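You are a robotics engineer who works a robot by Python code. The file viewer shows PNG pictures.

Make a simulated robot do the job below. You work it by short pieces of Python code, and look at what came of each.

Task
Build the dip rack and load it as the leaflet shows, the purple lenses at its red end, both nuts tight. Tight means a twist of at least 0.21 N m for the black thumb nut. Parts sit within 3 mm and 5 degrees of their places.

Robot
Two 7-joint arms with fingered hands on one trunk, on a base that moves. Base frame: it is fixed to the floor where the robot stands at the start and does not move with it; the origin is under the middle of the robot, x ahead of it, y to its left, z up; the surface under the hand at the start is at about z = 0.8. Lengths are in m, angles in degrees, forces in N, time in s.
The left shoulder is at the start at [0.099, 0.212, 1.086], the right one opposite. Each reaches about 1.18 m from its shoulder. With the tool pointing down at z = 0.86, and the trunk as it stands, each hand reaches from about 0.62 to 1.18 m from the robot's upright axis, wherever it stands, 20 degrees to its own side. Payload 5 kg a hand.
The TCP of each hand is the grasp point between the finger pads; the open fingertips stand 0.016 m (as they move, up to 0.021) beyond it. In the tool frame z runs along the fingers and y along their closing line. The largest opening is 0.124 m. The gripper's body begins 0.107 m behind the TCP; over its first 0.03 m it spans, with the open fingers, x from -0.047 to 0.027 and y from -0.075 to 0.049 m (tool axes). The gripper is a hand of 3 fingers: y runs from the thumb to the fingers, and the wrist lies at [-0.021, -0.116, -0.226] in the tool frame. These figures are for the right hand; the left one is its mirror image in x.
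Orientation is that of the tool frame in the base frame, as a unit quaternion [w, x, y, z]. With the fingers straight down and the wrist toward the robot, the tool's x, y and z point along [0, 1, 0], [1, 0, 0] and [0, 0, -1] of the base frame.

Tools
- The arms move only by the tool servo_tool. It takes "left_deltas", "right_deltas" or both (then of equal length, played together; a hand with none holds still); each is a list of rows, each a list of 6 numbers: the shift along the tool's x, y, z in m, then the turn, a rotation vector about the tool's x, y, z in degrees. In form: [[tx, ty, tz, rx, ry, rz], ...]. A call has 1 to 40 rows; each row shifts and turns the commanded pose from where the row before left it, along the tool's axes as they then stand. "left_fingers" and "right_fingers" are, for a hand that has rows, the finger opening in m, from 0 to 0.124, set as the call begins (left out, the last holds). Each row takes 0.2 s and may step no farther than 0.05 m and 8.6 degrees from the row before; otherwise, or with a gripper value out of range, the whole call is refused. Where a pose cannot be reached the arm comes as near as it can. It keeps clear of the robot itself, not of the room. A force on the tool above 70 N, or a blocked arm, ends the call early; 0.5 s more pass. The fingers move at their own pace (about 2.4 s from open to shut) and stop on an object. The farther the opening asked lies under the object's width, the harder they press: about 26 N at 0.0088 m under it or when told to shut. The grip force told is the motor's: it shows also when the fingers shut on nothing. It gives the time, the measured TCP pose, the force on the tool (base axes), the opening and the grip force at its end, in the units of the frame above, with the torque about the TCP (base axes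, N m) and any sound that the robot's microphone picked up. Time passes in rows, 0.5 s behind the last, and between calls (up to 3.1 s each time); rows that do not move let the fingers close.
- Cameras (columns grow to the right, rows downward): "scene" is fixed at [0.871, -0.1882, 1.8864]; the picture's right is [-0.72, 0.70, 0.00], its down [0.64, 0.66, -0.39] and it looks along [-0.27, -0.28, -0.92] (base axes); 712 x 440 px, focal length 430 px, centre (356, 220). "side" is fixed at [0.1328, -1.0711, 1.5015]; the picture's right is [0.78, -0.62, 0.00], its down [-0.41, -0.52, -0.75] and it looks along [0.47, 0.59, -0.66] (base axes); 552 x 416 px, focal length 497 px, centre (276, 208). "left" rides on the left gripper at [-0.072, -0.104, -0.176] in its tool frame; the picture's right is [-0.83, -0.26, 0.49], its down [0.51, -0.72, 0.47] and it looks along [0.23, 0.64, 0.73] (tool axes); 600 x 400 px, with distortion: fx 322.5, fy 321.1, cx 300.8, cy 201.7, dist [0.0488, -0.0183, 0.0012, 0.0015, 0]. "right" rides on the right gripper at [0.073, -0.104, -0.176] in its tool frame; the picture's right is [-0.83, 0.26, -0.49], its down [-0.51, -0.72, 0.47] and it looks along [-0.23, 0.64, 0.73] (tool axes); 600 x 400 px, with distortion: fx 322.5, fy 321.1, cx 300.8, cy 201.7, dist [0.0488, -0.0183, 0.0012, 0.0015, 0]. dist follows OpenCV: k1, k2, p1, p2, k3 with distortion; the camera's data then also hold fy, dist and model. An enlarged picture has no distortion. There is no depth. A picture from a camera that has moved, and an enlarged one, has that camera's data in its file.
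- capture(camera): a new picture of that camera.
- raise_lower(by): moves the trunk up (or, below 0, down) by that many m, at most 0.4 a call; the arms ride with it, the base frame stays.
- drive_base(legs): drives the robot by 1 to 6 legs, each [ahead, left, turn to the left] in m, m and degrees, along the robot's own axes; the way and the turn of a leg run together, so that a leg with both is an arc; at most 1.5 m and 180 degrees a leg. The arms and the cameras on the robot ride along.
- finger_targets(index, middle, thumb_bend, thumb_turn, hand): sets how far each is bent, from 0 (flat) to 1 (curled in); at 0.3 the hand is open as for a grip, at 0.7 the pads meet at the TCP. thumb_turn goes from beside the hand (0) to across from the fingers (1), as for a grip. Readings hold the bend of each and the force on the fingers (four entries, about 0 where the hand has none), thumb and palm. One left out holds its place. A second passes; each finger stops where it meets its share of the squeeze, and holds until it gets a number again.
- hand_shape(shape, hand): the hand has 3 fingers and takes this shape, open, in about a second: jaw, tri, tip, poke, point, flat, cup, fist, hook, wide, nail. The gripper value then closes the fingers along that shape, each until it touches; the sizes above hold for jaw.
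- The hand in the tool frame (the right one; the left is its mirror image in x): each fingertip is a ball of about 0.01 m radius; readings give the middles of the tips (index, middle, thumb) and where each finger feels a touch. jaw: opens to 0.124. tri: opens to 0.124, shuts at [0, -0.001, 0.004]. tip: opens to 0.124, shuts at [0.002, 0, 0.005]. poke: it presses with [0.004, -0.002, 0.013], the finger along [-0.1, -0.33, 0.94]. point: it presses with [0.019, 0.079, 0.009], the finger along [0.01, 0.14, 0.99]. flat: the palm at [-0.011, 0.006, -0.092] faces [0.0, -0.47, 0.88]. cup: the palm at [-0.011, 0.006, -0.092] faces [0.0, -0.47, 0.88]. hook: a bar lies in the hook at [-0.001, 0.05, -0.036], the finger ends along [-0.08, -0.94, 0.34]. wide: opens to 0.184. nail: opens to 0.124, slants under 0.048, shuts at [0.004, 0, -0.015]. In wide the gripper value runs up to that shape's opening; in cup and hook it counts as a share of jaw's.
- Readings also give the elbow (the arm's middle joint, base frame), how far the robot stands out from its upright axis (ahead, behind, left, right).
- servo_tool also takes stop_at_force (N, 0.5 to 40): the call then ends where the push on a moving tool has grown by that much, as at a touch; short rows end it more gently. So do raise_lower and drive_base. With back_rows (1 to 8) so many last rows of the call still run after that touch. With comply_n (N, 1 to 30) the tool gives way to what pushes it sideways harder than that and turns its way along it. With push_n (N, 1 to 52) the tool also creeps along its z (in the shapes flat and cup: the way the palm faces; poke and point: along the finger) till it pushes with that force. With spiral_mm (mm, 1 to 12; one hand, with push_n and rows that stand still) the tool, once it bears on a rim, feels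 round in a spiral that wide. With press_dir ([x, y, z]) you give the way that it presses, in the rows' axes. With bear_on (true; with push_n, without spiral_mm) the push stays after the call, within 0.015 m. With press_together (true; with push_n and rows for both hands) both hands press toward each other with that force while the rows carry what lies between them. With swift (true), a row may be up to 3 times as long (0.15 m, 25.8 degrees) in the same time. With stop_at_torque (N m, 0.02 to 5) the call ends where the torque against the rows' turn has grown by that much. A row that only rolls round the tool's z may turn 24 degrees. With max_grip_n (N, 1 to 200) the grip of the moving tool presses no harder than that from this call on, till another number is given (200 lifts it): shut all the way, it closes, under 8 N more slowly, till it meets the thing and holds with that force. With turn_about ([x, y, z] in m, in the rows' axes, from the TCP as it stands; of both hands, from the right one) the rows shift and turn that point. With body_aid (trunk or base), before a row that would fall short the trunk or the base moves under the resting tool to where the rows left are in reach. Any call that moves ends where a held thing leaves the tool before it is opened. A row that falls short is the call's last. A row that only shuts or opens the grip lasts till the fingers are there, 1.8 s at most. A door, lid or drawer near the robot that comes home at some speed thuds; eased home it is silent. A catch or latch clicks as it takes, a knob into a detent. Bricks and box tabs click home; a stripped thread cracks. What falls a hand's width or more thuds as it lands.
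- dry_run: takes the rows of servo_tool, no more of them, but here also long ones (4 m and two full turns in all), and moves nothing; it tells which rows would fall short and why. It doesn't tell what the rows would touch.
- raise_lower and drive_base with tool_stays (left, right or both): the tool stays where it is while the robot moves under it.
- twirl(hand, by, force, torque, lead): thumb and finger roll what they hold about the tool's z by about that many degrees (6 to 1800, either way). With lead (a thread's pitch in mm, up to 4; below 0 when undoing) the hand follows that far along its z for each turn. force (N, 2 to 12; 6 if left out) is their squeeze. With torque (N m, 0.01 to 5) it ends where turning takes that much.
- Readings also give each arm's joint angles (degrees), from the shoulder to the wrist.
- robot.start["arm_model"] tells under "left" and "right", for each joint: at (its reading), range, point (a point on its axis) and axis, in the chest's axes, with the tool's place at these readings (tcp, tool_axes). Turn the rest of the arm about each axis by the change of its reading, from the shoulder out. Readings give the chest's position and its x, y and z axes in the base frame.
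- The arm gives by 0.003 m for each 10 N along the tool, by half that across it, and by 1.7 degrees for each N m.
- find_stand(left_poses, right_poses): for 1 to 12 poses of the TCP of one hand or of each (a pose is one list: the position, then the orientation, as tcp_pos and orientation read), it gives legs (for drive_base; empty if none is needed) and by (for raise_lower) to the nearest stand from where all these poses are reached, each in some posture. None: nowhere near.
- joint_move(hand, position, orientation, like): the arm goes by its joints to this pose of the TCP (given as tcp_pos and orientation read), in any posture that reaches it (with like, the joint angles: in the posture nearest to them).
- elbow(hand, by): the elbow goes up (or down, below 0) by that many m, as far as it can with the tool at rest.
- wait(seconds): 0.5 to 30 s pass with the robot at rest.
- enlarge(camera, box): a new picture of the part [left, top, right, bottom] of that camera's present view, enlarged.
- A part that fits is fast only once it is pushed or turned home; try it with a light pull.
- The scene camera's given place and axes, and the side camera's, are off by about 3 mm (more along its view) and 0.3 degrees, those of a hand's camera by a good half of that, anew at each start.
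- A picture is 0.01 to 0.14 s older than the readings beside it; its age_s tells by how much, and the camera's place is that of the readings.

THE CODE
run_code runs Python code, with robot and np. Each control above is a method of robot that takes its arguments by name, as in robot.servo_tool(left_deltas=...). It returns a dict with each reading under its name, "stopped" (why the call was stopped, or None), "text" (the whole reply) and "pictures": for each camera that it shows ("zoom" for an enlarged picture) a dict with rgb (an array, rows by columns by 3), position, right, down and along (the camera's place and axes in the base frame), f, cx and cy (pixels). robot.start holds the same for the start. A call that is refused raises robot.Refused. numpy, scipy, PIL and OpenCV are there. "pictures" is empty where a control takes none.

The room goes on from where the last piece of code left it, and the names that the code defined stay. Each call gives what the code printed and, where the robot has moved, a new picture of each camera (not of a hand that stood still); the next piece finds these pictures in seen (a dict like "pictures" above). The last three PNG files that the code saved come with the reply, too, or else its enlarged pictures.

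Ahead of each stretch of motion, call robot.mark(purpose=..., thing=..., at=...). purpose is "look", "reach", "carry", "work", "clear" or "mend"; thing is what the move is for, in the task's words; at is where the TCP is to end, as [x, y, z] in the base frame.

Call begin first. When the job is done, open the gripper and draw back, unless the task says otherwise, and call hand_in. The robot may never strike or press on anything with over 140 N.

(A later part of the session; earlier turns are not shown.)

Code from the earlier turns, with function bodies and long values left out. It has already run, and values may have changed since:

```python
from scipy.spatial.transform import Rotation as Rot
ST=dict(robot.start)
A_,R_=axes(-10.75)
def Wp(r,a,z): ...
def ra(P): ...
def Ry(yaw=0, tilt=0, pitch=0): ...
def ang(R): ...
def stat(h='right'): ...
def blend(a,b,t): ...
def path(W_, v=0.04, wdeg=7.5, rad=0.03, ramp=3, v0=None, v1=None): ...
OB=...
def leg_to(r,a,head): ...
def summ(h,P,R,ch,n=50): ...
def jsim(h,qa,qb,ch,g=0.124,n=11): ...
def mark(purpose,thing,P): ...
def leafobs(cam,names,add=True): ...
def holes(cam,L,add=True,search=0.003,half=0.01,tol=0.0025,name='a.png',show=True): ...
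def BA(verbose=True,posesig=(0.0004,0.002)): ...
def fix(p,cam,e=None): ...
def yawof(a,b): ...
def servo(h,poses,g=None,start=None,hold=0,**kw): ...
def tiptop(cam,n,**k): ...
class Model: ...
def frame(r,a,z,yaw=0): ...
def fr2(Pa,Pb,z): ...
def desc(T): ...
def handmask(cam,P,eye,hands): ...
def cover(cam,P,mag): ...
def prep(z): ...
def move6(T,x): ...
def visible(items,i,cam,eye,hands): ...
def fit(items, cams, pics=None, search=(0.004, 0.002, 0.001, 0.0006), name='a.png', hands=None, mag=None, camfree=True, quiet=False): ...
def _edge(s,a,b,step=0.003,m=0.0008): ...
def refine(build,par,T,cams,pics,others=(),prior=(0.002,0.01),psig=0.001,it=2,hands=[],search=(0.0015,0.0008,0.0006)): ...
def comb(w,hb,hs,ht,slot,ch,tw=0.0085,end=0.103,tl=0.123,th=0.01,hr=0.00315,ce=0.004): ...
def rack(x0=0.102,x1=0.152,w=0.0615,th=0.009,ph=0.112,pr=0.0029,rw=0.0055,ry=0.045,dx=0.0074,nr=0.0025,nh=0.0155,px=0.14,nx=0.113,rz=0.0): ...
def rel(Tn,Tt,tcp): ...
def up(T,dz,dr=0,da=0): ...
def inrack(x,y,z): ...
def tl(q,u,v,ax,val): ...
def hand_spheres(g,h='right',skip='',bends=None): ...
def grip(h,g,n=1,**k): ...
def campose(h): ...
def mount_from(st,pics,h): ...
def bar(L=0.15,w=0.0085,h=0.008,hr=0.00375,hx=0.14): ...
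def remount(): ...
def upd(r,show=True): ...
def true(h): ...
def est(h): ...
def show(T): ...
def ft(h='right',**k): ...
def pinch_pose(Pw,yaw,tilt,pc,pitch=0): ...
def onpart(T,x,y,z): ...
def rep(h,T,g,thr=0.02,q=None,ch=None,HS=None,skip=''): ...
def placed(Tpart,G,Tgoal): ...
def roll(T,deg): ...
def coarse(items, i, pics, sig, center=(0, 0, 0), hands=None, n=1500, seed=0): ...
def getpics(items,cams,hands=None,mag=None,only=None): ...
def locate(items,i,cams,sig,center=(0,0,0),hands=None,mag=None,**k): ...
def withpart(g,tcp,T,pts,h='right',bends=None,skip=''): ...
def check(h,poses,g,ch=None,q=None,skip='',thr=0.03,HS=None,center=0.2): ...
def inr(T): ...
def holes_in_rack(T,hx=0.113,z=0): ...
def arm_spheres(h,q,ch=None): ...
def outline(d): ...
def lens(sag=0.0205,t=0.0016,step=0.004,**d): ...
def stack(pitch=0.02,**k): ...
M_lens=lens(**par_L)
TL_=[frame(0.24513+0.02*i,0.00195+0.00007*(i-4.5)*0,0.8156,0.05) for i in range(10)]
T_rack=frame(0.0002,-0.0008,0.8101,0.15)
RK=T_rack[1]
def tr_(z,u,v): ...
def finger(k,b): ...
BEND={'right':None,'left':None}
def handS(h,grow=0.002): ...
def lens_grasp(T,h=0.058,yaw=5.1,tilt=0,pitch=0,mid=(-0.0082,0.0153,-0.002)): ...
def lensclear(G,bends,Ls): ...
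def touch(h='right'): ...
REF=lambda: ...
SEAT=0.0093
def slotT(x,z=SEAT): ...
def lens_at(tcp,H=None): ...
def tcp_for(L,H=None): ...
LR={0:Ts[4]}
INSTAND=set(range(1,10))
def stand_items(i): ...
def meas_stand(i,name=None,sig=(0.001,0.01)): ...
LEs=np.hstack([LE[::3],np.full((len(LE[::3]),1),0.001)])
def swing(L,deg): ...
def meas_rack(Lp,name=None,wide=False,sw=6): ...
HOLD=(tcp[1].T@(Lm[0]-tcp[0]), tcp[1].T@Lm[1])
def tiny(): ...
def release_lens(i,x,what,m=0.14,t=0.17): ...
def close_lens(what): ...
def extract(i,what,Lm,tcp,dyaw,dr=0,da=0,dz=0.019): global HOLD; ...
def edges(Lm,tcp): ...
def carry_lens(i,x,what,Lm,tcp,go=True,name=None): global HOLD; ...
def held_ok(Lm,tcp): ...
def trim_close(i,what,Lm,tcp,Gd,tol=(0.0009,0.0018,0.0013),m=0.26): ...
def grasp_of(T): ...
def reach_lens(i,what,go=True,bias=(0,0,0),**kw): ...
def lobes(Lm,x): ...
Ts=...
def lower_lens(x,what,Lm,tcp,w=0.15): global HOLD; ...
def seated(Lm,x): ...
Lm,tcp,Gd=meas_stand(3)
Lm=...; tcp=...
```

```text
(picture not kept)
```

```python
am=robot.start['arm_model']['right']; print([j['range'] for j in am['joints']] if 'joints' in am else am)
Lm,tcp=lower_lens(-0.05,'first purple lens',Lm,tcp,w=0.1); edges(Lm,tcp)
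if seated(Lm,-0.05): release_lens(3,-0.05,'first purple lens',0.14,0.18)
tiny()
```

```text
{'at': [47.95, 146.68, -40.89, 102.53, -9.22, 37.24, 136.77], 'range': [[-66.0, 170.0], [-23.0, 147.0], [-147.0, 147.0], [2.0, 144.0], [-164.0, 164.0], [-115.0, 115.0], [-172.0, 172.0]], 'point': [[0.02, -0.128, 0.0], [0.02, -0.2117, 0.0], [-0.0691, -0.2906, 0.0803], [-0.2491, -0.4942, 0.2792], [-0.1391, -0.5763, 0.3284], [0.128, -0.7009, 0.3859], [0.1807, -0.7009, 0.37]], 'axis': [[0.0, -1.0, 0.0], [-0.6697, 0.0, -0.7426], [-0.6205, -0.5494, 0.5596], [0.13, 0.6317, 0.7643], [0.8895, -0.4148, 0.1915], [0.1985, 0.7285, 0.6556], [0.9572, -0.0003, -0.2895]], 'slides': [False, False, False, False, False, False, False], 'tcp': [0.3546, -0.6796, 0.2722], 'tool_axes': [[0.0003, 1.0, 0.0001], [0.8073, -0.0004, 0.5902], [0.5902, -0.0001, -0.8073]]}
t 185.2 stopped: None | right joints allow a turn about the tool's z of: [120.0, -230.0]
right raz [-0.0746 -0.0107  0.8805] ang [ 9.39  1.05 -6.98] F [-0.2 -0.2  0.5] M [0.0, 0.05, 0.02] gap 0.1825 grip 2.8 
   q [140.9, 13.8, -102.3, 111.1, 63.9, -82.1, 89.6] bend [0.0, 0.2, 0.22, 1.0] ff [0.0, 2.8, 0.0, 0.0, 2.5, 0.0] 
   tips [[0.0164, 0.1195, -0.0298], [-0.0169, 0.092, 0.0023], [0.0021, -0.0757, 0.001]] fingers
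   touch [None, [-0.0151, 0.0839, 0.0017], [0.0021, -0.0613, -0.0082]] mean None
fit  rack xyz [-51.96   0.06  11.01] yaw 0.12 pitch 1.21 roll 0.11 {'right': 52, 'scene': 2, 'side': 0} res 0.13
hold rack xyz [-50.54   0.89  10.88] yaw 0.30 pitch 0.33 roll 0.25
true raz [-74.2 -11.  882. ] ang [ 9.6   0.95 -6.54] read raz [-74.6 -10.7 880.5] ang [ 9.39  1.05 -6.98]
edges in tool [[8.3, -64.6, 0.7], [-16.2, 83.4, 0.8]]
seated True
t 186.2 stopped: None | 
right raz [-0.0741 -0.0109  0.8809] ang [ 9.39  1.05 -6.98] F [-0.6 -0.1  0.9] M [-0.02, -0.03, 0.03] gap 0.1899 grip 0.0 
   q [140.9, 13.8, -102.3, 111.1, 63.8, -82.1, 89.6] bend [0.0, 0.14, 0.23, 0.99] ff [0.1, 0.0, 0.0, 0.0, 0.0, 0.1] 
   tips [[0.0164, 0.1195, -0.0298], [-0.016, 0.1063, -0.004], [0.0021, -0.0841, -0.0022]] fingers
fit  rack xyz [-49.67   0.32   8.32] yaw -0.13 pitch -0.61 roll -0.21 {'right': 55, 'scene': 1, 'side': 0} res 0.15
hold rack xyz [-49.43   1.    10.65] yaw 0.11 pitch -0.15 roll 0.16
true raz [-73.6 -10.8 881.6] ang [ 9.4   1.11 -7.  ] read raz [-74.1 -10.9 880.9] ang [ 9.39  1.05 -6.98]
at 186 s; pictures: scene, right, side, t.png
```

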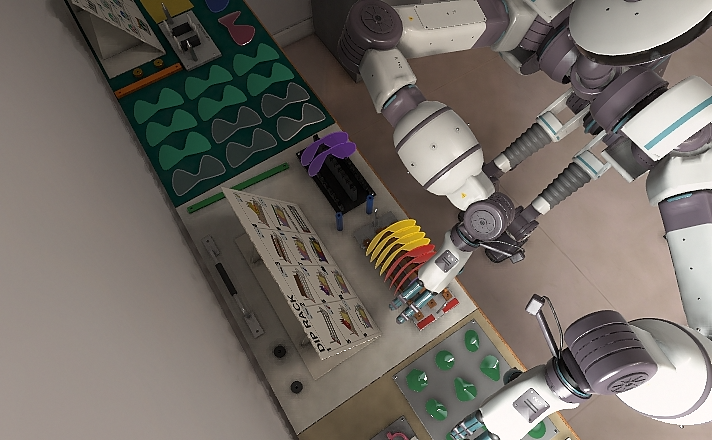

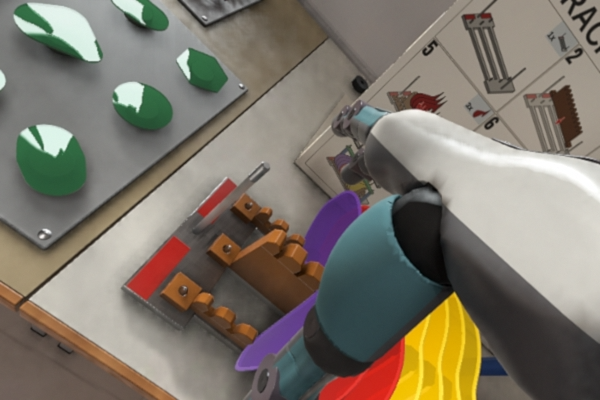

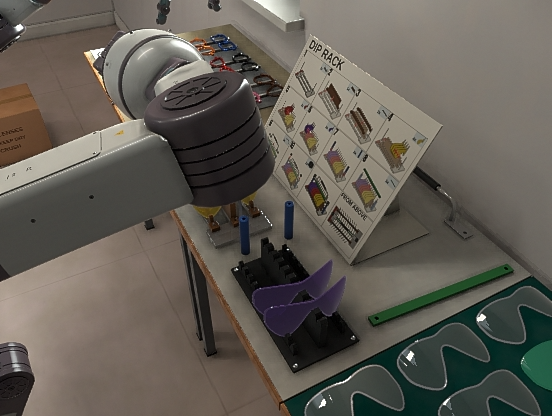

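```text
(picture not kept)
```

```python
def carry_lens(i,x,what,Lm,tcp,go=True,name=None,sw=2.4):
    global HOLD
    HOLD=(tcp[1].T@(Lm[0]-tcp[0]), tcp[1].T@Lm[1])
    Lu=(Wp(*(ra(TL_[i][0])+[-0.001,0,0.032])),frame(0,0,0,0)[1]); T1=blend(up(tcp,Lu[0][2]-Lm[0][2]),tcp_for(Lu),0.7)
    L2=swing(Lm,sw); HOLD=(tcp[1].T@(L2[0]-tcp[0]), tcp[1].T@L2[1])
    G=tcp_for(slotT(x+0.0007,0.034))
    W_=[tcp,T1,up(T1,0.938-Lu[0][2]),up(G,0.938-0.8441),G]
    ps=path(W_,v=0.042,rad=[0.006,0.028,0.028],ramp=2,v0=4)
    OB2=OB.pop('lenses'); check('right',ps,0.1,HS=withpart(0.1,tcp,L2,LEs,bends=BEND['right']),center=0); OB['lenses']=OB2
    if not go: return
    mark('carry',what,tcp_for(slotT(x))[0]); r=servo('right',ps,start=tcp); stat(); touch()
    assert not r['stopped']
    INSTAND.discard(i)
    return meas_rack(lens_at(G),name,True,4)
G=reach_lens(6,'second purple lens',bias=(0.0002,-0.0004,-0.0005))
Lm,tcp,Gd=meas_stand(6); edges(Lm,tcp)
Lm,tcp=trim_close(6,'second purple lens',Lm,tcp,Gd,m=0.24); tiny()
```

```text
15 rows; ik err 0.0000 margin (16, 14, array([ 141.,   70., -106.,  128.,   62.,  -63.,   59.])) end [ 141.   70. -106.  128.   62.  -63.   59.] {}
{(6, 't'): 5.1, (6, 'm'): 10.5}
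t 189.7 stopped: None | right joints allow a turn about the tool's z of: [130.0, -220.0]
right raz [ 0.3372 -0.0112  0.8742] ang [ 7.35  0.32 -0.17] F [ 0.4  0.6 -0.7] M [0.01, 0.02, -0.01] gap 0.1903 grip 0.0 
   q [139.3, 69.7, -103.6, 128.0, 62.3, -64.6, 58.3] bend [0.0, 0.14, 0.24, 0.99] ff [0.1, 0.0, 0.0, 0.0, 0.0, 0.1] 
   tips [[0.0164, 0.1195, -0.0298], [-0.016, 0.1063, -0.004], [0.0035, -0.085, -0.0032]] fingers
lens raz [365.22   1.91 815.45] mm  yaw -0.14 pitch -0.14 roll -0.26
true raz [338.9 -10.5 873.8] ang [ 7.38  0.52 -0.14] 
want raz [339.5  -9.4 873.9] ang [ 7.36  0.28 -0.1 ] 
read raz [337.2 -11.2 874.2] ang [ 7.35  0.32 -0.17]
hold [-27.6   9.4  58.3] [-179.8   -0.1 -172.5]
edges in tool [[3.3, -62.4, -1.4], [-16.3, 86.3, -2.0]]
off [0.6 1.1 0.2]
t 190.9 stopped: None | 
right raz [ 0.3386 -0.0103  0.8765] ang [ 7.35  0.24 -0.25] F [-0.   0.6  2.4] M [-0.04, -0.07, -0.06] gap 0.1832 grip 4.0 
   q [139.4, 69.7, -103.5, 128.1, 62.2, -64.6, 58.4] bend [0.0, 0.2, 0.19, 1.0] ff [0.0, 4.4, 0.0, 0.1, 4.2, 0.0] 
   tips [[0.0164, 0.1195, -0.0298], [-0.0154, 0.0924, 0.0026], [0.0022, -0.0771, 0.0]] fingers
   touch [None, [-0.0146, 0.0849, 0.0012], [0.0017, -0.0626, -0.0084]] mean [0.32, 0.28, 0.58]
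lens raz [365.41  -0.33 816.28] mm  yaw -0.18 pitch -0.49 roll -0.15
true raz [339.2 -10.1 875.7] ang [ 7.46  0.25 -0.13] 
want raz [339.4 -11.8 874.6] ang [ 7.32  0.21 -0.47] 
read raz [338.6 -10.3 876.5] ang [ 7.35  0.24 -0.25]
hold [-27.1   6.6  59.5] [-179.9    0.3 -172.4]
edges in tool [[4.3, -65.0, -0.3], [-15.6, 83.7, -0.5]]
at 191 s; pictures: scene, right, side, t.png
```

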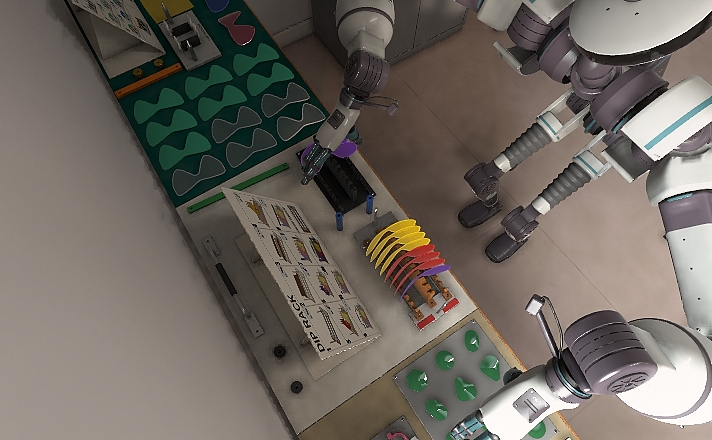

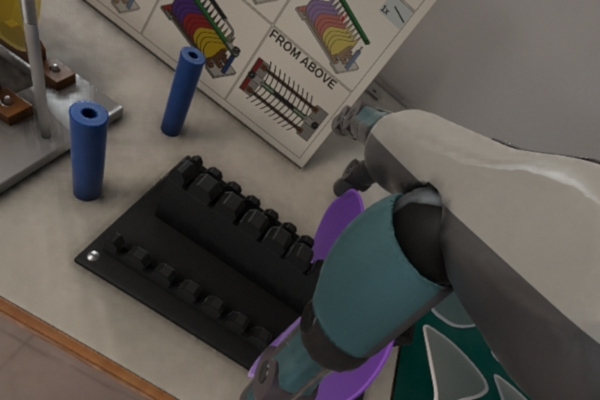

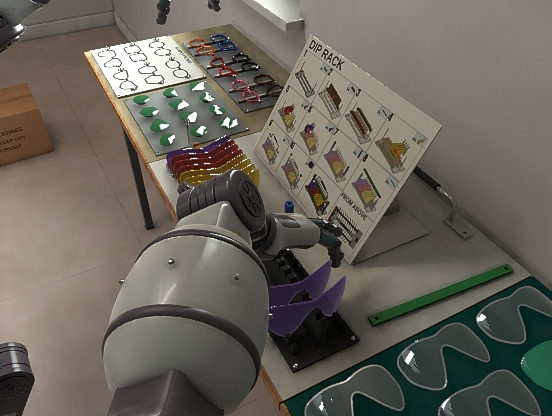

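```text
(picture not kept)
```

```python
Lm,tcp=extract(6,'second purple lens',Lm,tcp,0.1,dr=0.0005,da=0.0018); edges(Lm,tcp)
if held_ok(Lm,tcp): Lm,tcp=carry_lens(6,-0.07,'second purple lens',Lm,tcp,sw=2.0); edges(Lm,tcp)
tiny()
```

```text
t 192.4 stopped: None | right joints allow a turn about the tool's z of: [120.0, -220.0]
right raz [ 0.3399 -0.0083  0.8932] ang [ 7.83  0.16 -0.17] F [-0.8  0.8  1. ] M [0.01, -0.06, 0.04] gap 0.1792 grip 1.4 
   q [141.9, 69.6, -103.8, 127.6, 64.8, -65.1, 56.8] bend [0.0, 0.24, 0.33, 1.0] ff [0.1, 1.9, 0.1, 0.0, 0.5, 0.1] 
   tips [[0.0164, 0.1195, -0.0298], [-0.0159, 0.0827, 0.0061], [-0.0058, -0.0716, 0.0023]] fingers
   touch [None, [-0.0139, 0.0746, 0.0072], [0.0032, -0.0635, 0.0021]] mean None
coarse raz [363.79  -0.91 828.52] mm  yaw -1.19 pitch 3.39 roll 6.03
lens raz [365.35  -1.07 827.5 ] mm  yaw -1.96 pitch 0.69 roll 6.10 
held raz [366.74   1.04 834.4 ] mm  yaw 0.12 pitch -0.57 roll -0.14
hold [-25.4   4.7  66.4] [-173.7   -0.9 -170.3]
edges in tool [[8.4, -71.8, 14.7], [-17.0, 75.1, -1.8]]
at 192 s; pictures: scene, right, side, t.png
```

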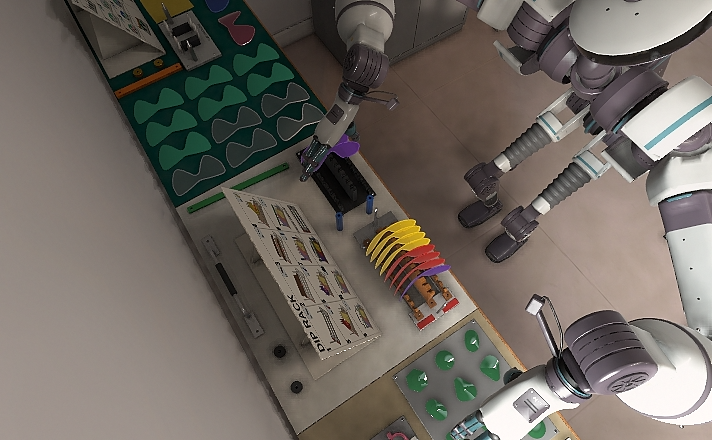

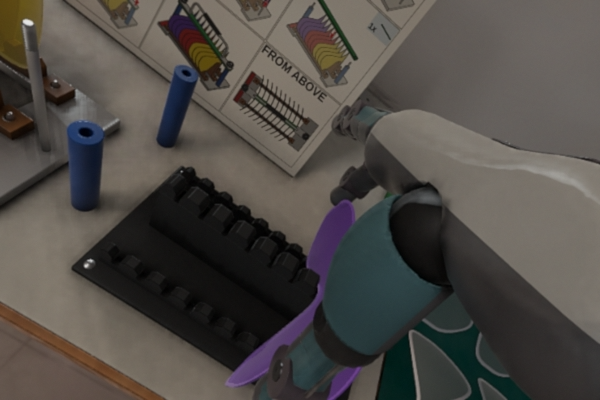

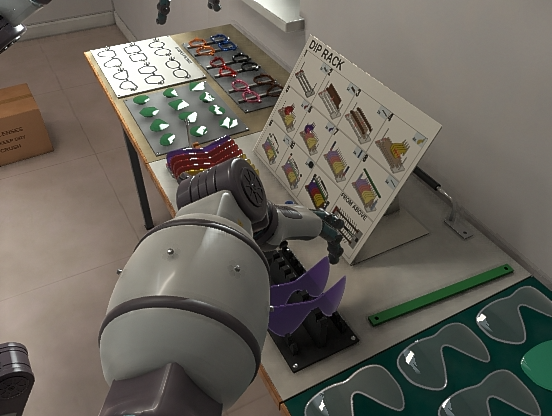

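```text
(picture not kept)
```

```python
mark('mend','second purple lens',grasp_of(TL_[6])[0])
ft(middle=0.14,thumb_bend=0.18,thumb_turn=1.0); stat(); touch(); BEND['right']=dict(i=0,m=0.14,t=0.18)
it=[(M_lens,TL_[j],None) for j in sorted(INSTAND) if j!=6]
items=[(M_lens,TL_[6],(0.003,0.06))]+it+REF()+[(M_lens,T,'occ') for T in LR.values()]
Ts=locate(items,0,['right','scene','side'],[0.002,0.002,0.003,2,2,2],center=(-0.005,0,0.04),name=None,quiet=True)
Lm=Ts[0]; tcp=true('right'); print(desc(Lm),desc(TL_[6])); edges(Lm,tcp); tiny()
```

```text
t 193.5 stopped: None | 
right raz [ 0.3399 -0.0085  0.8928] ang [ 7.83  0.24 -0.25] F [-0.2 -0.4  0.9] M [-0.01, -0.01, 0.01] gap 0.1899 grip 0.0 
   q [141.9, 69.6, -103.8, 127.6, 64.8, -65.1, 56.9] bend [0.0, 0.14, 0.28, 0.97] ff [0.0, 0.0, 0.0, 0.0, 0.0, 0.1] 
   tips [[0.0164, 0.1195, -0.0298], [-0.0157, 0.1062, -0.0041], [0.0013, -0.0842, -0.0023]] fingers
   touch None mean [0.29, 0.04, 0.57]
coarse raz [365.6    0.34 815.04] mm  yaw -0.52 pitch -1.77 roll -0.25
raz [365.73  -0.21 815.93] mm  yaw -0.78 pitch -2.09 roll -0.39 raz [365.13   1.95 815.6 ] mm  yaw 0.05 pitch 0.00 roll 0.00
edges in tool [[7.8, -65.2, 18.1], [-14.4, 83.2, 18.3]]
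at 194 s; pictures: scene, right, side, t.png
```

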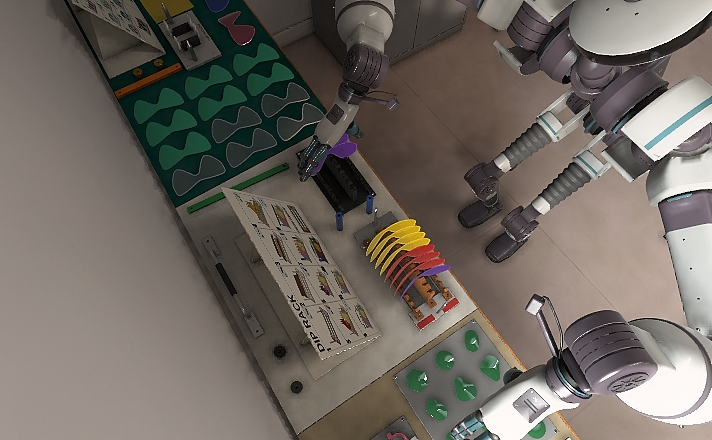

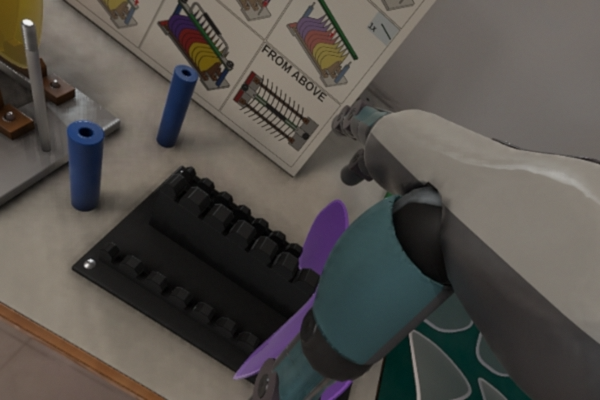

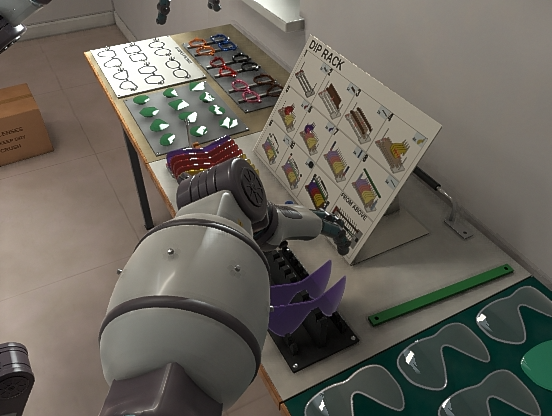

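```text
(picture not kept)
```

```python
TL_[6]=Lm
def grasp_of(T): return lens_grasp(T,h=0.060,yaw=7.4,tilt=0.0,mid=(-0.0060,0.0118,-0.002))
G=grasp_of(Lm); Rr=Ry(ang(G[1])[0],0); G=(G[0]+G[1]@np.array([-0.006,0.0118,-0.002])-Rr@np.array([-0.006,0.0118,-0.002]),Rr)
print(show(G)); edges(Lm,G)
servo('right',path([tcp,G],v=0.012,ramp=1),start=tcp); stat()
Lm,tcp,Gd=meas_stand(6); edges(Lm,tcp); tiny()
```

```text
raz [337.7 -11.9 873.1] ang [6.6 0.  0. ]
edges in tool [[3.7, -62.6, -2.5], [-15.7, 86.2, -1.5]]
t 194.6 stopped: None | right joints allow a turn about the tool's z of: [110.0, -220.0]
right raz [ 0.3369 -0.0117  0.8725] ang [ 6.7  -0.07  0.25] F [ 0.1 -0.3  0. ] M [0.0, -0.02, -0.04] gap 0.19 grip 0.1 
   q [139.7, 69.7, -104.2, 128.6, 61.4, -64.4, 59.9] bend [0.0, 0.14, 0.23, 1.0] ff [0.0, 0.0, 0.0, 0.1, 0.1, 0.1] 
   tips [[0.0164, 0.1195, -0.0298], [-0.0157, 0.1062, -0.0041], [0.0013, -0.0842, -0.0023]] fingers
lens raz [365.89  -0.25 816.19] mm  yaw -0.73 pitch -2.05 roll -0.29
true raz [337.4 -12.4 873.7] ang [6.66 0.03 0.2 ] 
want raz [337.9 -12.1 873.3] ang [ 6.65  0.56 -1.99] 
read raz [336.9 -11.7 872.5] ang [ 6.7  -0.07  0.25]
hold [-29.9   8.8  57.4] [ 179.8    2.2 -172.6]
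edges in tool [[3.1, -62.3, -2.1], [-16.2, 86.4, -1.4]]
at 195 s; pictures: scene, right, side, t.png
```

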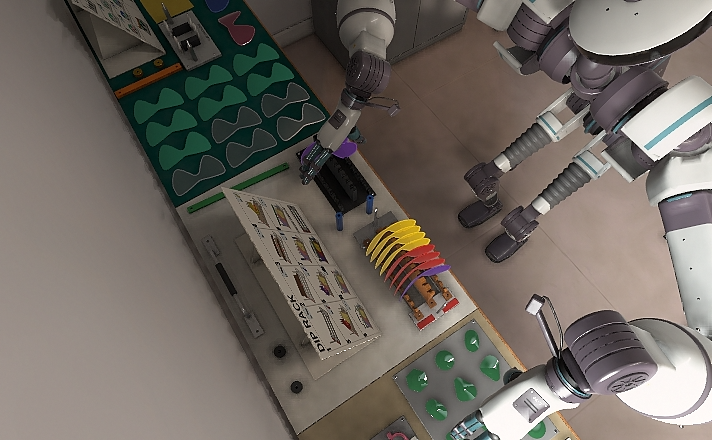

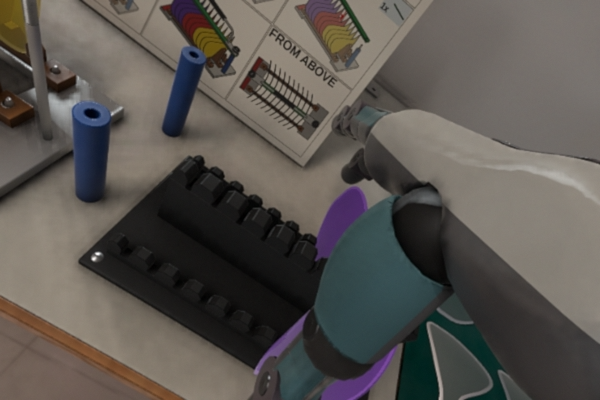

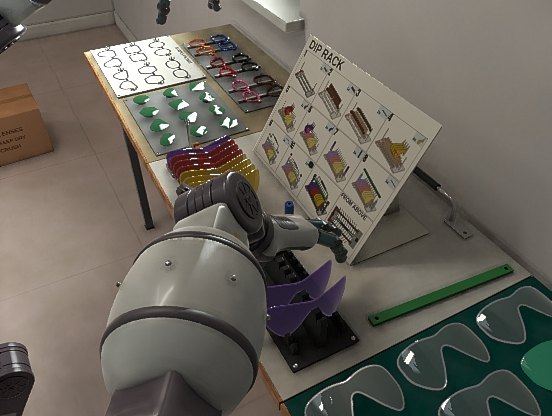

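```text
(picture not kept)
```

```python
ft(middle=0.235,thumb_bend=0.30,thumb_turn=1.0); stat(); touch(); BEND['right']=dict(i=0,m=0.17,t=0.28)
Lm,tcp,Gd=meas_stand(6,None,(0.002,0.02)); edges(Lm,tcp); tiny()
```

```text
t 195.7 stopped: None | 
right raz [ 0.3371 -0.0125  0.8746] ang [ 6.62 -0.23  0.25] F [-0.8  0.3  2.4] M [-0.05, -0.1, -0.06] gap 0.1837 grip 2.3 
   q [139.7, 69.8, -104.1, 128.6, 61.4, -64.4, 59.9] bend [0.0, 0.19, 0.24, 1.0] ff [0.0, 2.4, 0.0, 0.0, 2.3, 0.0] 
   tips [[0.0164, 0.1195, -0.0298], [-0.0162, 0.0944, 0.0025], [0.0006, -0.0769, -0.0001]] fingers
   touch [None, [-0.0156, 0.0859, -0.0007], [-0.0006, -0.0588, -0.0168]] mean [0.4, 0.06, 0.69]
lens raz [365.93  -0.28 816.56] mm  yaw -0.82 pitch -1.96 roll 0.05
true raz [337.7 -12.  874.2] ang [ 6.64 -0.1   0.18] 
want raz [338.1 -12.4 873.6] ang [ 6.58  0.21 -1.94] 
read raz [337.1 -12.5 874.6] ang [ 6.62 -0.23  0.25]
hold [-29.6   8.3  57.6] [ 180.     2.1 -172.5]
edges in tool [[3.4, -63.0, -1.6], [-16.0, 85.7, -1.6]]
at 196 s; pictures: scene, right, side, t.png
```

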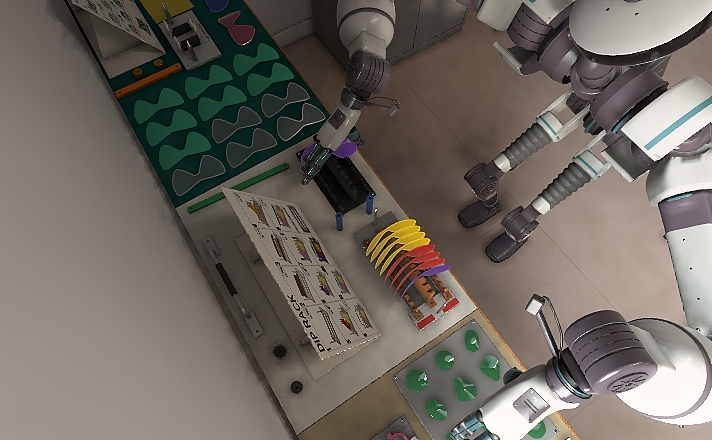

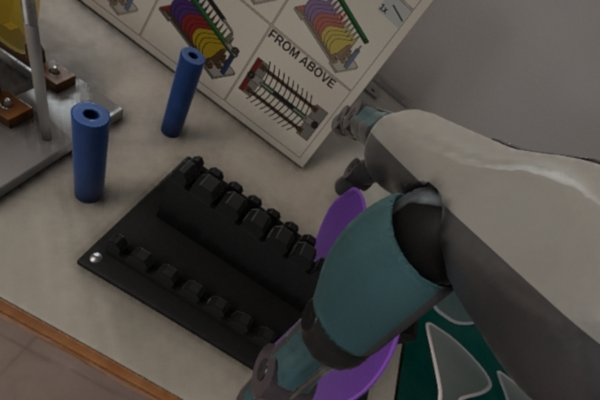

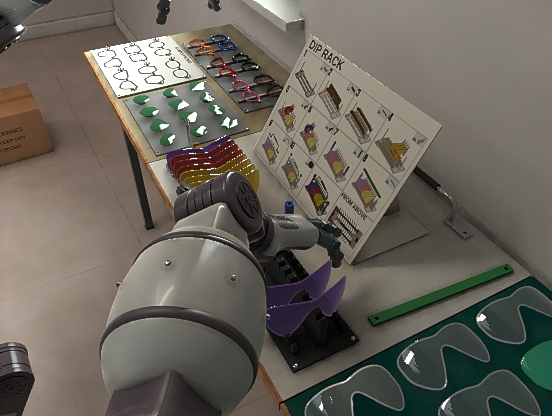

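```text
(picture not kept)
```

```python
ft(middle=0.235,thumb_bend=0.30,thumb_turn=1.0); stat(); touch()
Lm,tcp,Gd=meas_stand(6,None,(0.002,0.02)); edges(Lm,tcp); tiny()
```

```text
t 196.6 stopped: None | 
right raz [ 0.3373 -0.0126  0.8744] ang [6.62 0.1  0.4 ] F [ 0.5 -0.2  1.7] M [-0.02, 0.09, -0.02] gap 0.1814 grip 3.1 
   q [139.7, 69.7, -104.1, 128.5, 61.8, -64.4, 59.7] bend [0.0, 0.19, 0.24, 0.98] ff [0.0, 3.0, 0.0, 0.0, 3.7, 0.0] 
   tips [[0.0164, 0.1195, -0.0298], [-0.015, 0.0948, 0.0007], [0.003, -0.0754, 0.0012]] fingers
   touch [None, [-0.0139, 0.0878, -0.0014], [0.0015, -0.0574, -0.0161]] mean [-0.46, -0.15, 1.76]
lens raz [365.47   0.12 815.97] mm  yaw -0.97 pitch -1.48 roll -0.66
true raz [337.7 -12.  873.2] ang [6.75 0.16 0.3 ] 
want raz [338.  -11.2 873.4] ang [ 6.41  0.84 -1.38] 
read raz [337.3 -12.6 874.4] ang [6.62 0.1  0.4 ]
hold [-29.3   8.9  57.1] [ 179.5    1.8 -172.3]
edges in tool [[3.6, -61.8, -2.8], [-16.5, 86.8, -1.6]]
at 197 s; pictures: scene, side, t.png
```

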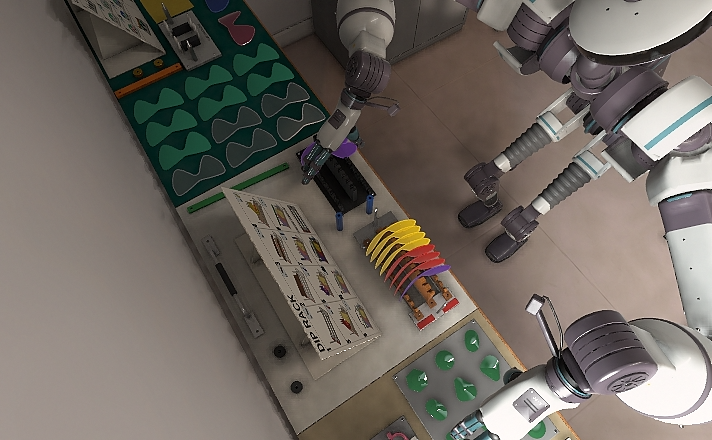

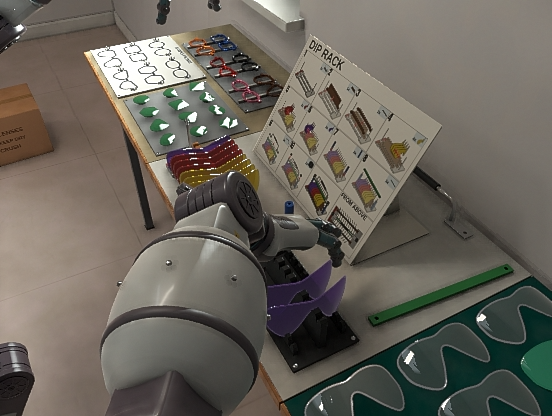

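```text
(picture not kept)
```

```python
Lm,tcp=extract(6,'second purple lens',Lm,tcp,1.2,dr=0.002,da=0.0008); edges(Lm,tcp)
TL_[6]=(TL_[5][0]+R_*0.02,TL_[5][1])
if held_ok(Lm,tcp): Lm,tcp=carry_lens(6,-0.07,'second purple lens',Lm,tcp,sw=2.4); edges(Lm,tcp)
tiny()
```

```text
t 198.0 stopped: None | right joints allow a turn about the tool's z of: [120.0, -220.0]
right raz [ 0.3401 -0.0117  0.8918] ang [ 7.83 -0.33 -0.15] F [-0.2 -0.4  0.1] M [0.01, 0.04, -0.02] gap 0.1786 grip 2.2 
   q [140.7, 70.2, -102.8, 128.4, 63.8, -65.1, 57.3] bend [0.0, 0.19, 0.21, 0.99] ff [0.1, 2.1, 0.0, 0.0, 1.9, 0.1] 
   tips [[0.0164, 0.1195, -0.0298], [-0.0152, 0.0958, -0.0009], [0.0085, -0.0717, 0.0022]] fingers
   touch [None, [-0.0128, 0.0878, 0.0003], [0.0065, -0.0612, -0.0028]] mean None
coarse raz [363.18   3.98 830.66] mm  yaw -1.02 pitch 1.37 roll 3.19
lens raz [363.54   3.75 830.9 ] mm  yaw -0.97 pitch 0.42 roll 2.95 
held raz [368.29   1.33 835.54] mm  yaw 0.01 pitch -1.98 roll -0.24
hold [-24.9  12.   61.7] [-177.3   -0.6 -171.3]
edges in tool [[7.3, -61.8, 5.1], [-15.5, 86.3, -2.0]]
at 198 s; pictures: scene, right, side, t.png
```

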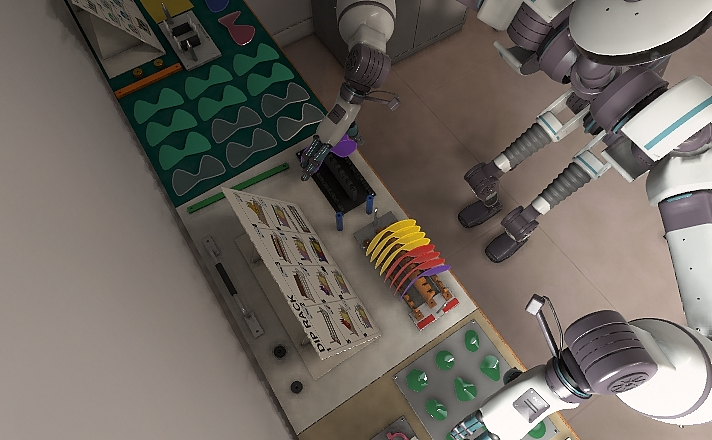

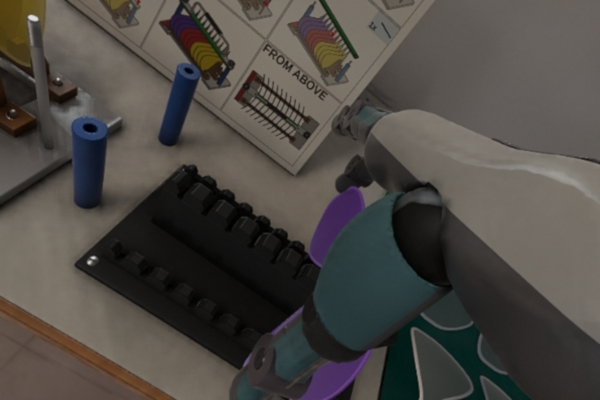

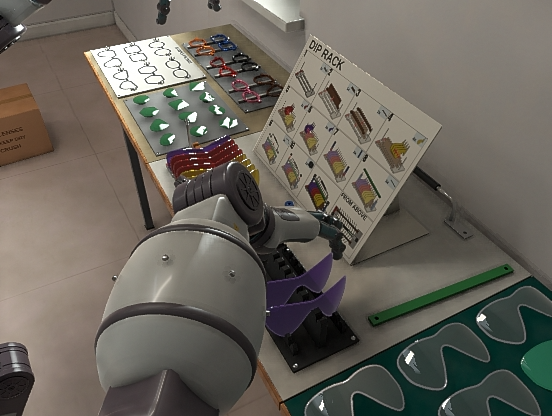

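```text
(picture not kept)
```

```python
ft(middle=0.255); stat(); touch()
it=[(M_lens,TL_[j],None) for j in sorted(INSTAND) if j!=6]
items=[(M_lens,Lm,(0.002,0.04))]+it+REF()+[(M_lens,T,'occ') for T in LR.values()]
Ts=locate(items,0,['right','scene','side'],[0.001,0.002,0.003,1,2,1.5],center=(-0.0213,0,0.06),name=None,quiet=True)
Lm=Ts[0]; tcp=true('right'); print(desc(Lm)); edges(Lm,tcp); tiny()
```

```text
t 198.9 stopped: None | 
right raz [ 0.3401 -0.0117  0.8915] ang [ 7.83 -0.33 -0.15] F [ 0.4 -0.2  0. ] M [-0.04, 0.01, -0.01] gap 0.1785 grip 3.5 
   q [140.7, 70.2, -102.8, 128.4, 63.8, -65.1, 57.3] bend [0.0, 0.2, 0.32, 0.98] ff [0.0, 3.7, 0.1, 0.0, 3.5, 0.0] 
   tips [[0.0164, 0.1195, -0.0298], [-0.0149, 0.0946, 0.0011], [0.0093, -0.0723, 0.002]] fingers
   touch [None, [-0.0143, 0.0874, 0.0004], [0.0079, -0.0625, -0.0026]] mean [-0.31, -0.28, 0.02]
coarse raz [364.25   2.71 831.01] mm  yaw -3.12 pitch -1.03 roll 3.12
raz [364.48   2.49 831.3 ] mm  yaw -3.14 pitch -1.24 roll 3.06
edges in tool [[11.2, -61.6, 5.7], [-16.9, 85.6, -1.7]]
at 199 s; pictures: scene, side, t.png
```

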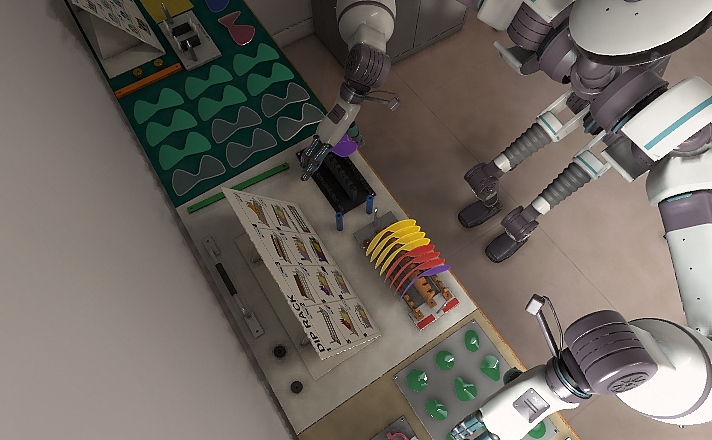

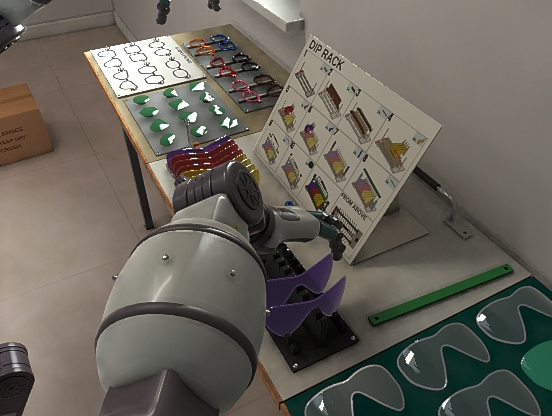

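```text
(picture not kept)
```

```python
Lprev=frame(0.3636,0.0032,0.8310,-1.4); Lprev=(Lprev[0],Lprev[1]@Rot.from_euler('YX',[0.3,3.0],degrees=True).as_matrix()); edges(Lprev,tcp)
Lm,tcp=carry_lens(6,-0.07,'second purple lens',Lprev,tcp,sw=3.0); edges(Lm,tcp); tiny()
```

```text
edges in tool [[8.3, -62.0, 5.4], [-15.6, 85.9, -1.9]]
18 rows; ik err 0.0000 margin (16, 0, array([ 142.,   70., -102.,  128.,   67.,  -66.,   55.])) end [ 143.   14. -101.  109.   69.  -79.   89.] {'tall': (6, 'part', 17), 'near': (8, 'part', 17), 'far': (9, 'part', 17)}
t 203.0 stopped: None | right joints allow a turn about the tool's z of: [130.0, -230.0]
right raz [-0.0936 -0.0127  0.9073] ang [ 8.98  2.88 -2.64] F [ 0.2 -0.6 -0.5] M [0.02, 0.01, 0.01] gap 0.1789 grip 3.6 
   q [144.1, 13.5, -101.9, 109.4, 69.4, -78.0, 90.2] bend [0.0, 0.2, 0.32, 0.99] ff [0.0, 3.5, 0.1, 0.1, 3.3, 0.0] 
   tips [[0.0164, 0.1195, -0.0298], [-0.0149, 0.0946, 0.0011], [0.0074, -0.0726, 0.0019]] fingers
   touch [None, [-0.0143, 0.0873, 0.0006], [0.0066, -0.0628, -0.0019]] mean None
coarse raz [-74.34   0.88 841.46] mm  yaw -0.37 pitch 5.53 roll 0.02
fit  rack xyz [-75.87  -0.11  32.46] yaw -0.65 pitch 5.63 roll -0.66 {'right': 79, 'scene': 0, 'side': 0} res 0.15
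hold rack xyz [-70.44   0.15  35.25] yaw -0.09 pitch 0.32 roll 0.25
true raz [-93.  -13.4 907.6] ang [ 9.06  2.99 -2.68] read raz [-93.6 -12.7 907.3] ang [ 8.98  2.88 -2.64]
edges in tool [[8.6, -61.1, 5.2], [-16.4, 86.7, 0.4]]
at 203 s; pictures: scene, right, side, t.png
```

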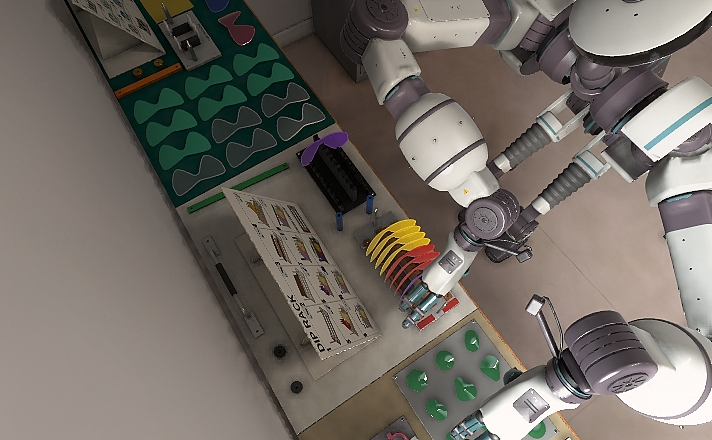

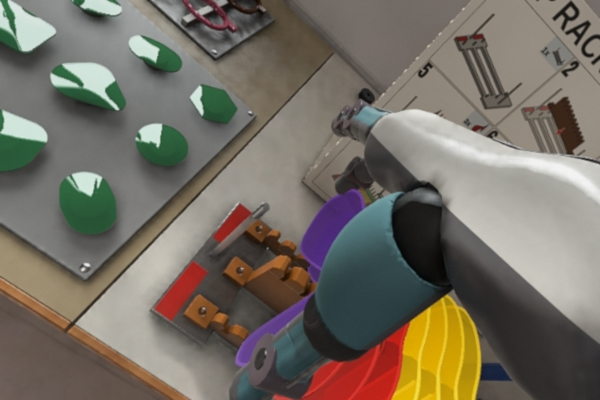

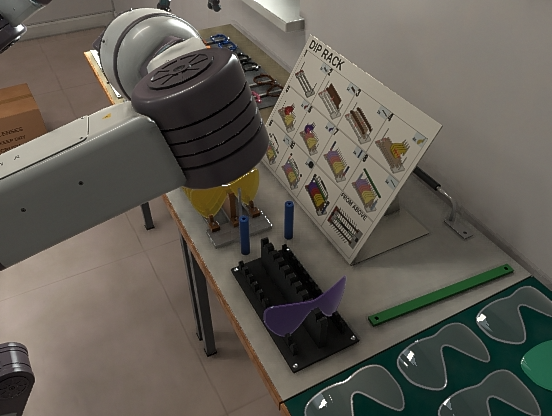

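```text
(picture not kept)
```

```python
def lower_lens(x,what,Lm,tcp,w=0.15):
    global HOLD
    Lnow=blend(Lm,lens_at(tcp),w); HOLD=(tcp[1].T@(Lnow[0]-tcp[0]), tcp[1].T@Lnow[1])
    z0=(Lnow[0]-T_rack[0])[2]
    G=tcp_for(slotT(x-0.0002,SEAT+0.0012)); G1=tcp_for(slotT(x-0.0002,min(z0-0.003,0.029)))
    big=np.degrees(Rot.from_matrix(tcp[1].T@G1[1]).magnitude())>3.5
    ps=([blend(tcp,G1,0.6)] if big else [])+[G1]+[blend(G1,G,t) for t in (0.26,0.52,0.78,1)]
    mark('carry',what,G[0]); r=servo('right',ps,start=tcp,stop_at_force=3); stat(); touch()
    return meas_rack(lens_at(est('right')))
Lm,tcp=lower_lens(-0.07,'second purple lens',Lm,tcp,w=0.0); edges(Lm,tcp)
if seated(Lm,-0.07): release_lens(6,-0.07,'second purple lens',0.14,0.18)
tiny()
```

```text
t 204.7 stopped: None | right joints allow a turn about the tool's z of: [120.0, -230.0]
right raz [-0.094  -0.0136  0.883 ] ang [ 9.52  3.4  -8.39] F [ 0.1 -0.3 -0.3] M [0.03, -0.02, 0.0] gap 0.1789 grip 3.7 
   q [144.3, 10.0, -104.4, 107.8, 69.3, -80.5, 88.7] bend [0.0, 0.2, 0.32, 0.99] ff [0.0, 3.4, 0.1, 0.0, 3.2, 0.0] 
   tips [[0.0164, 0.1195, -0.0298], [-0.0149, 0.0946, 0.0011], [0.0074, -0.0726, 0.0019]] fingers
   touch [None, [-0.0146, 0.0863, 0.001], [0.007, -0.0624, -0.0018]] mean None
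fit  rack xyz [-70.73  -0.82  10.48] yaw -0.26 pitch 0.30 roll -0.61 {'right': 56, 'scene': 19, 'side': 0} res 0.25
hold rack xyz [-70.24  -0.15  10.31] yaw -0.01 pitch -0.12 roll -0.04
true raz [-93.7 -14.3 883.3] ang [ 9.35  3.32 -8.46] read raz [-94.  -13.6 883. ] ang [ 9.52  3.4  -8.39]
edges in tool [[8.8, -61.1, 4.1], [-16.6, 86.7, 0.9]]
seated True
t 205.8 stopped: None | 
right raz [-0.0936 -0.0136  0.883 ] ang [ 9.52  3.4  -8.39] F [-0.  -0.3 -0.8] M [-0.02, -0.03, -0.03] gap 0.1904 grip 0.0 
   q [144.2, 10.0, -104.4, 107.8, 69.3, -80.5, 88.7] bend [0.0, 0.14, 0.26, 0.97] ff [0.0, 0.1, 0.1, 0.1, 0.0, 0.0] 
   tips [[0.0164, 0.1195, -0.0298], [-0.015, 0.1066, -0.0041], [0.0031, -0.084, -0.0024]] fingers
fit  rack xyz [-70.6   -0.41   9.33] yaw 0.28 pitch 0.12 roll -0.31 {'right': 60, 'scene': 17, 'side': 0} res 0.17
hold rack xyz [-69.92   0.07  10.55] yaw 0.04 pitch -0.09 roll -0.07
true raz [-93.3 -14.1 883.6] ang [ 9.4   3.35 -8.42] read raz [-93.6 -13.6 883. ] ang [ 9.52  3.4  -8.39]
at 206 s; pictures: scene, right, side, t.png
```

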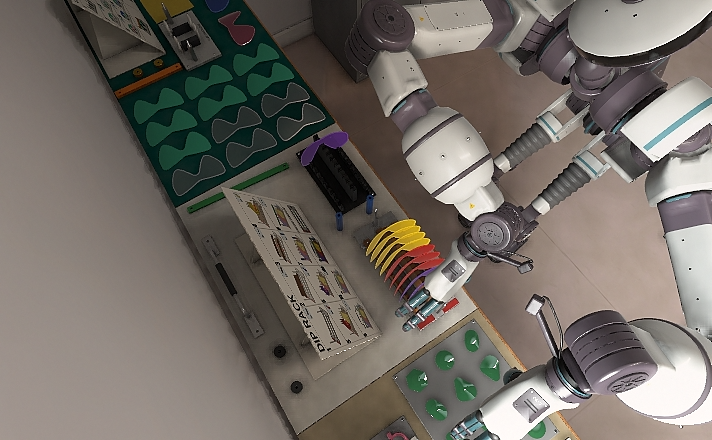

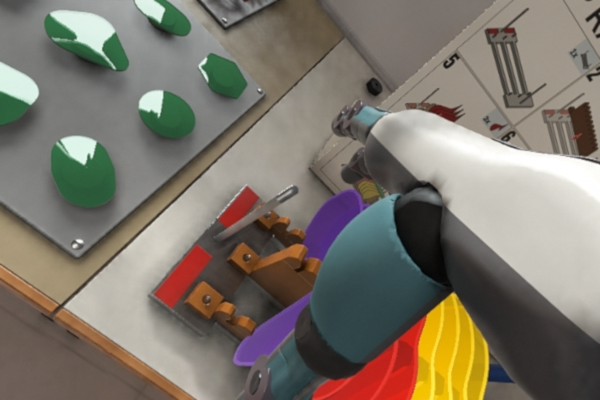

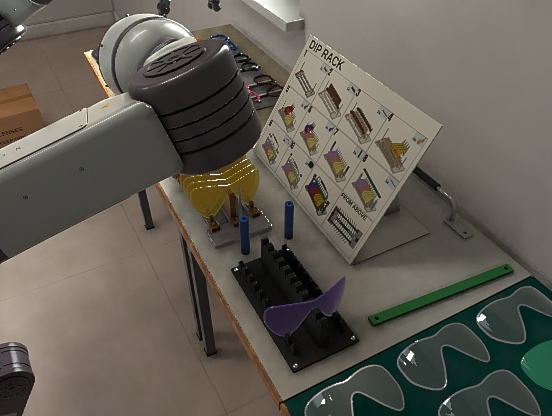

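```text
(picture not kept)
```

```python
def grasp_of(T): return lens_grasp(T,h=0.0622,yaw=7.6,tilt=0.7,mid=(-0.0057,0.0118,-0.002))
edges(TL_[8],grasp_of(TL_[8]))
G=reach_lens(8,'third purple lens',bias=(0.0005,0.0002,-0.0005))
Lm,tcp,Gd=meas_stand(8); edges(Lm,tcp)
Lm,tcp=trim_close(8,'third purple lens',Lm,tcp,Gd,m=0.24); tiny()
```

```text
edges in tool [[4.2, -62.5, 1.1], [-15.6, 86.2, -0.7]]
17 rows; ik err 0.0000 margin (16, 10, array([ 150.,   58., -106.,  128.,   70.,  -71.,   65.])) end [ 146.   74. -110.  127.   66.  -61.   52.] {}
{(8, 't'): 6.5, (8, 'm'): 10.5}
t 209.6 stopped: None | right joints allow a turn about the tool's z of: [120.0, -210.0]
right raz [ 0.3813 -0.0099  0.8732] ang [ 7.67  1.21 -0.11] F [-0.2  0.2 -0.3] M [-0.03, 0.01, 0.0] gap 0.1904 grip 0.0 
   q [145.8, 73.5, -109.5, 126.3, 66.5, -61.7, 51.9] bend [0.0, 0.14, 0.24, 0.99] ff [0.0, 0.0, 0.0, 0.0, 0.1, 0.0] 
   tips [[0.0164, 0.1195, -0.0298], [-0.015, 0.1066, -0.0041], [0.0022, -0.0838, -0.0025]] fingers
lens raz [405.28   2.73 816.19] mm  yaw 0.07 pitch -0.21 roll 0.54
true raz [381.2 -10.  874.8] ang [7.82 1.07 0.  ] 
want raz [379.7 -10.3 876.3] ang [ 7.67  0.19 -0.28] 
read raz [381.3  -9.9 873.2] ang [ 7.67  1.21 -0.11]
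hold [-25.6  10.5  58.4] [-178.4    0.1 -172.2]
edges in tool [[5.9, -62.6, 0.6], [-14.3, 86.0, -3.6]]
off [-1.5 -0.3  1.5]
t 210.1 stopped: None | right joints allow a turn about the tool's z of: [120.0, -210.0]
lens raz [405.27   2.03 815.53] mm  yaw 0.10 pitch -0.13 roll -0.35
true raz [379.2  -9.8 877.3] ang [ 7.85  0.01 -0.52] 
want raz [379.8 -10.1 875.9] ang [ 7.7   1.06 -0.08] 
read raz [379.  -10.8 876.2] ang [ 7.83 -0.01 -0.32]
hold [-26.9   8.2  62. ] [ 179.6   -0.4 -172.3]
edges in tool [[3.9, -62.9, 1.3], [-16.4, 85.7, 2.4]]
t 211.4 stopped: None | 
right raz [ 0.3798 -0.0099  0.8767] ang [ 7.83 -0.17 -0.32] F [-0.7  0.9  1. ] M [0.04, -0.08, 0.02] gap 0.1824 grip 3.4 
   q [145.7, 73.7, -109.3, 127.0, 65.0, -61.5, 52.8] bend [0.0, 0.2, 0.22, 1.0] ff [0.0, 3.9, 0.0, 0.0, 2.9, 0.0] 
   tips [[0.0164, 0.1195, -0.0298], [-0.0163, 0.0928, 0.0015], [-0.0028, -0.0757, -0.0002]] fingers
   touch [None, [-0.0147, 0.0848, 0.0017], [-0.0011, -0.0607, -0.0108]] mean [0.17, 0.36, 0.72]
lens raz [405.6    1.41 816.3 ] mm  yaw 0.09 pitch -0.01 roll 0.09
true raz [378.9  -9.4 877.8] ang [ 7.86 -0.06 -0.47] 
want raz [380.2 -11.2 876.6] ang [ 7.69  0.61 -0.02] 
read raz [379.8  -9.9 876.7] ang [ 7.83 -0.17 -0.32]
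hold [-27.4   7.   61.7] [ 180.    -0.4 -172.2]
edges in tool [[3.4, -64.5, 1.5], [-16.9, 84.2, 1.6]]
at 211 s; pictures: scene, right, side, t.png
```

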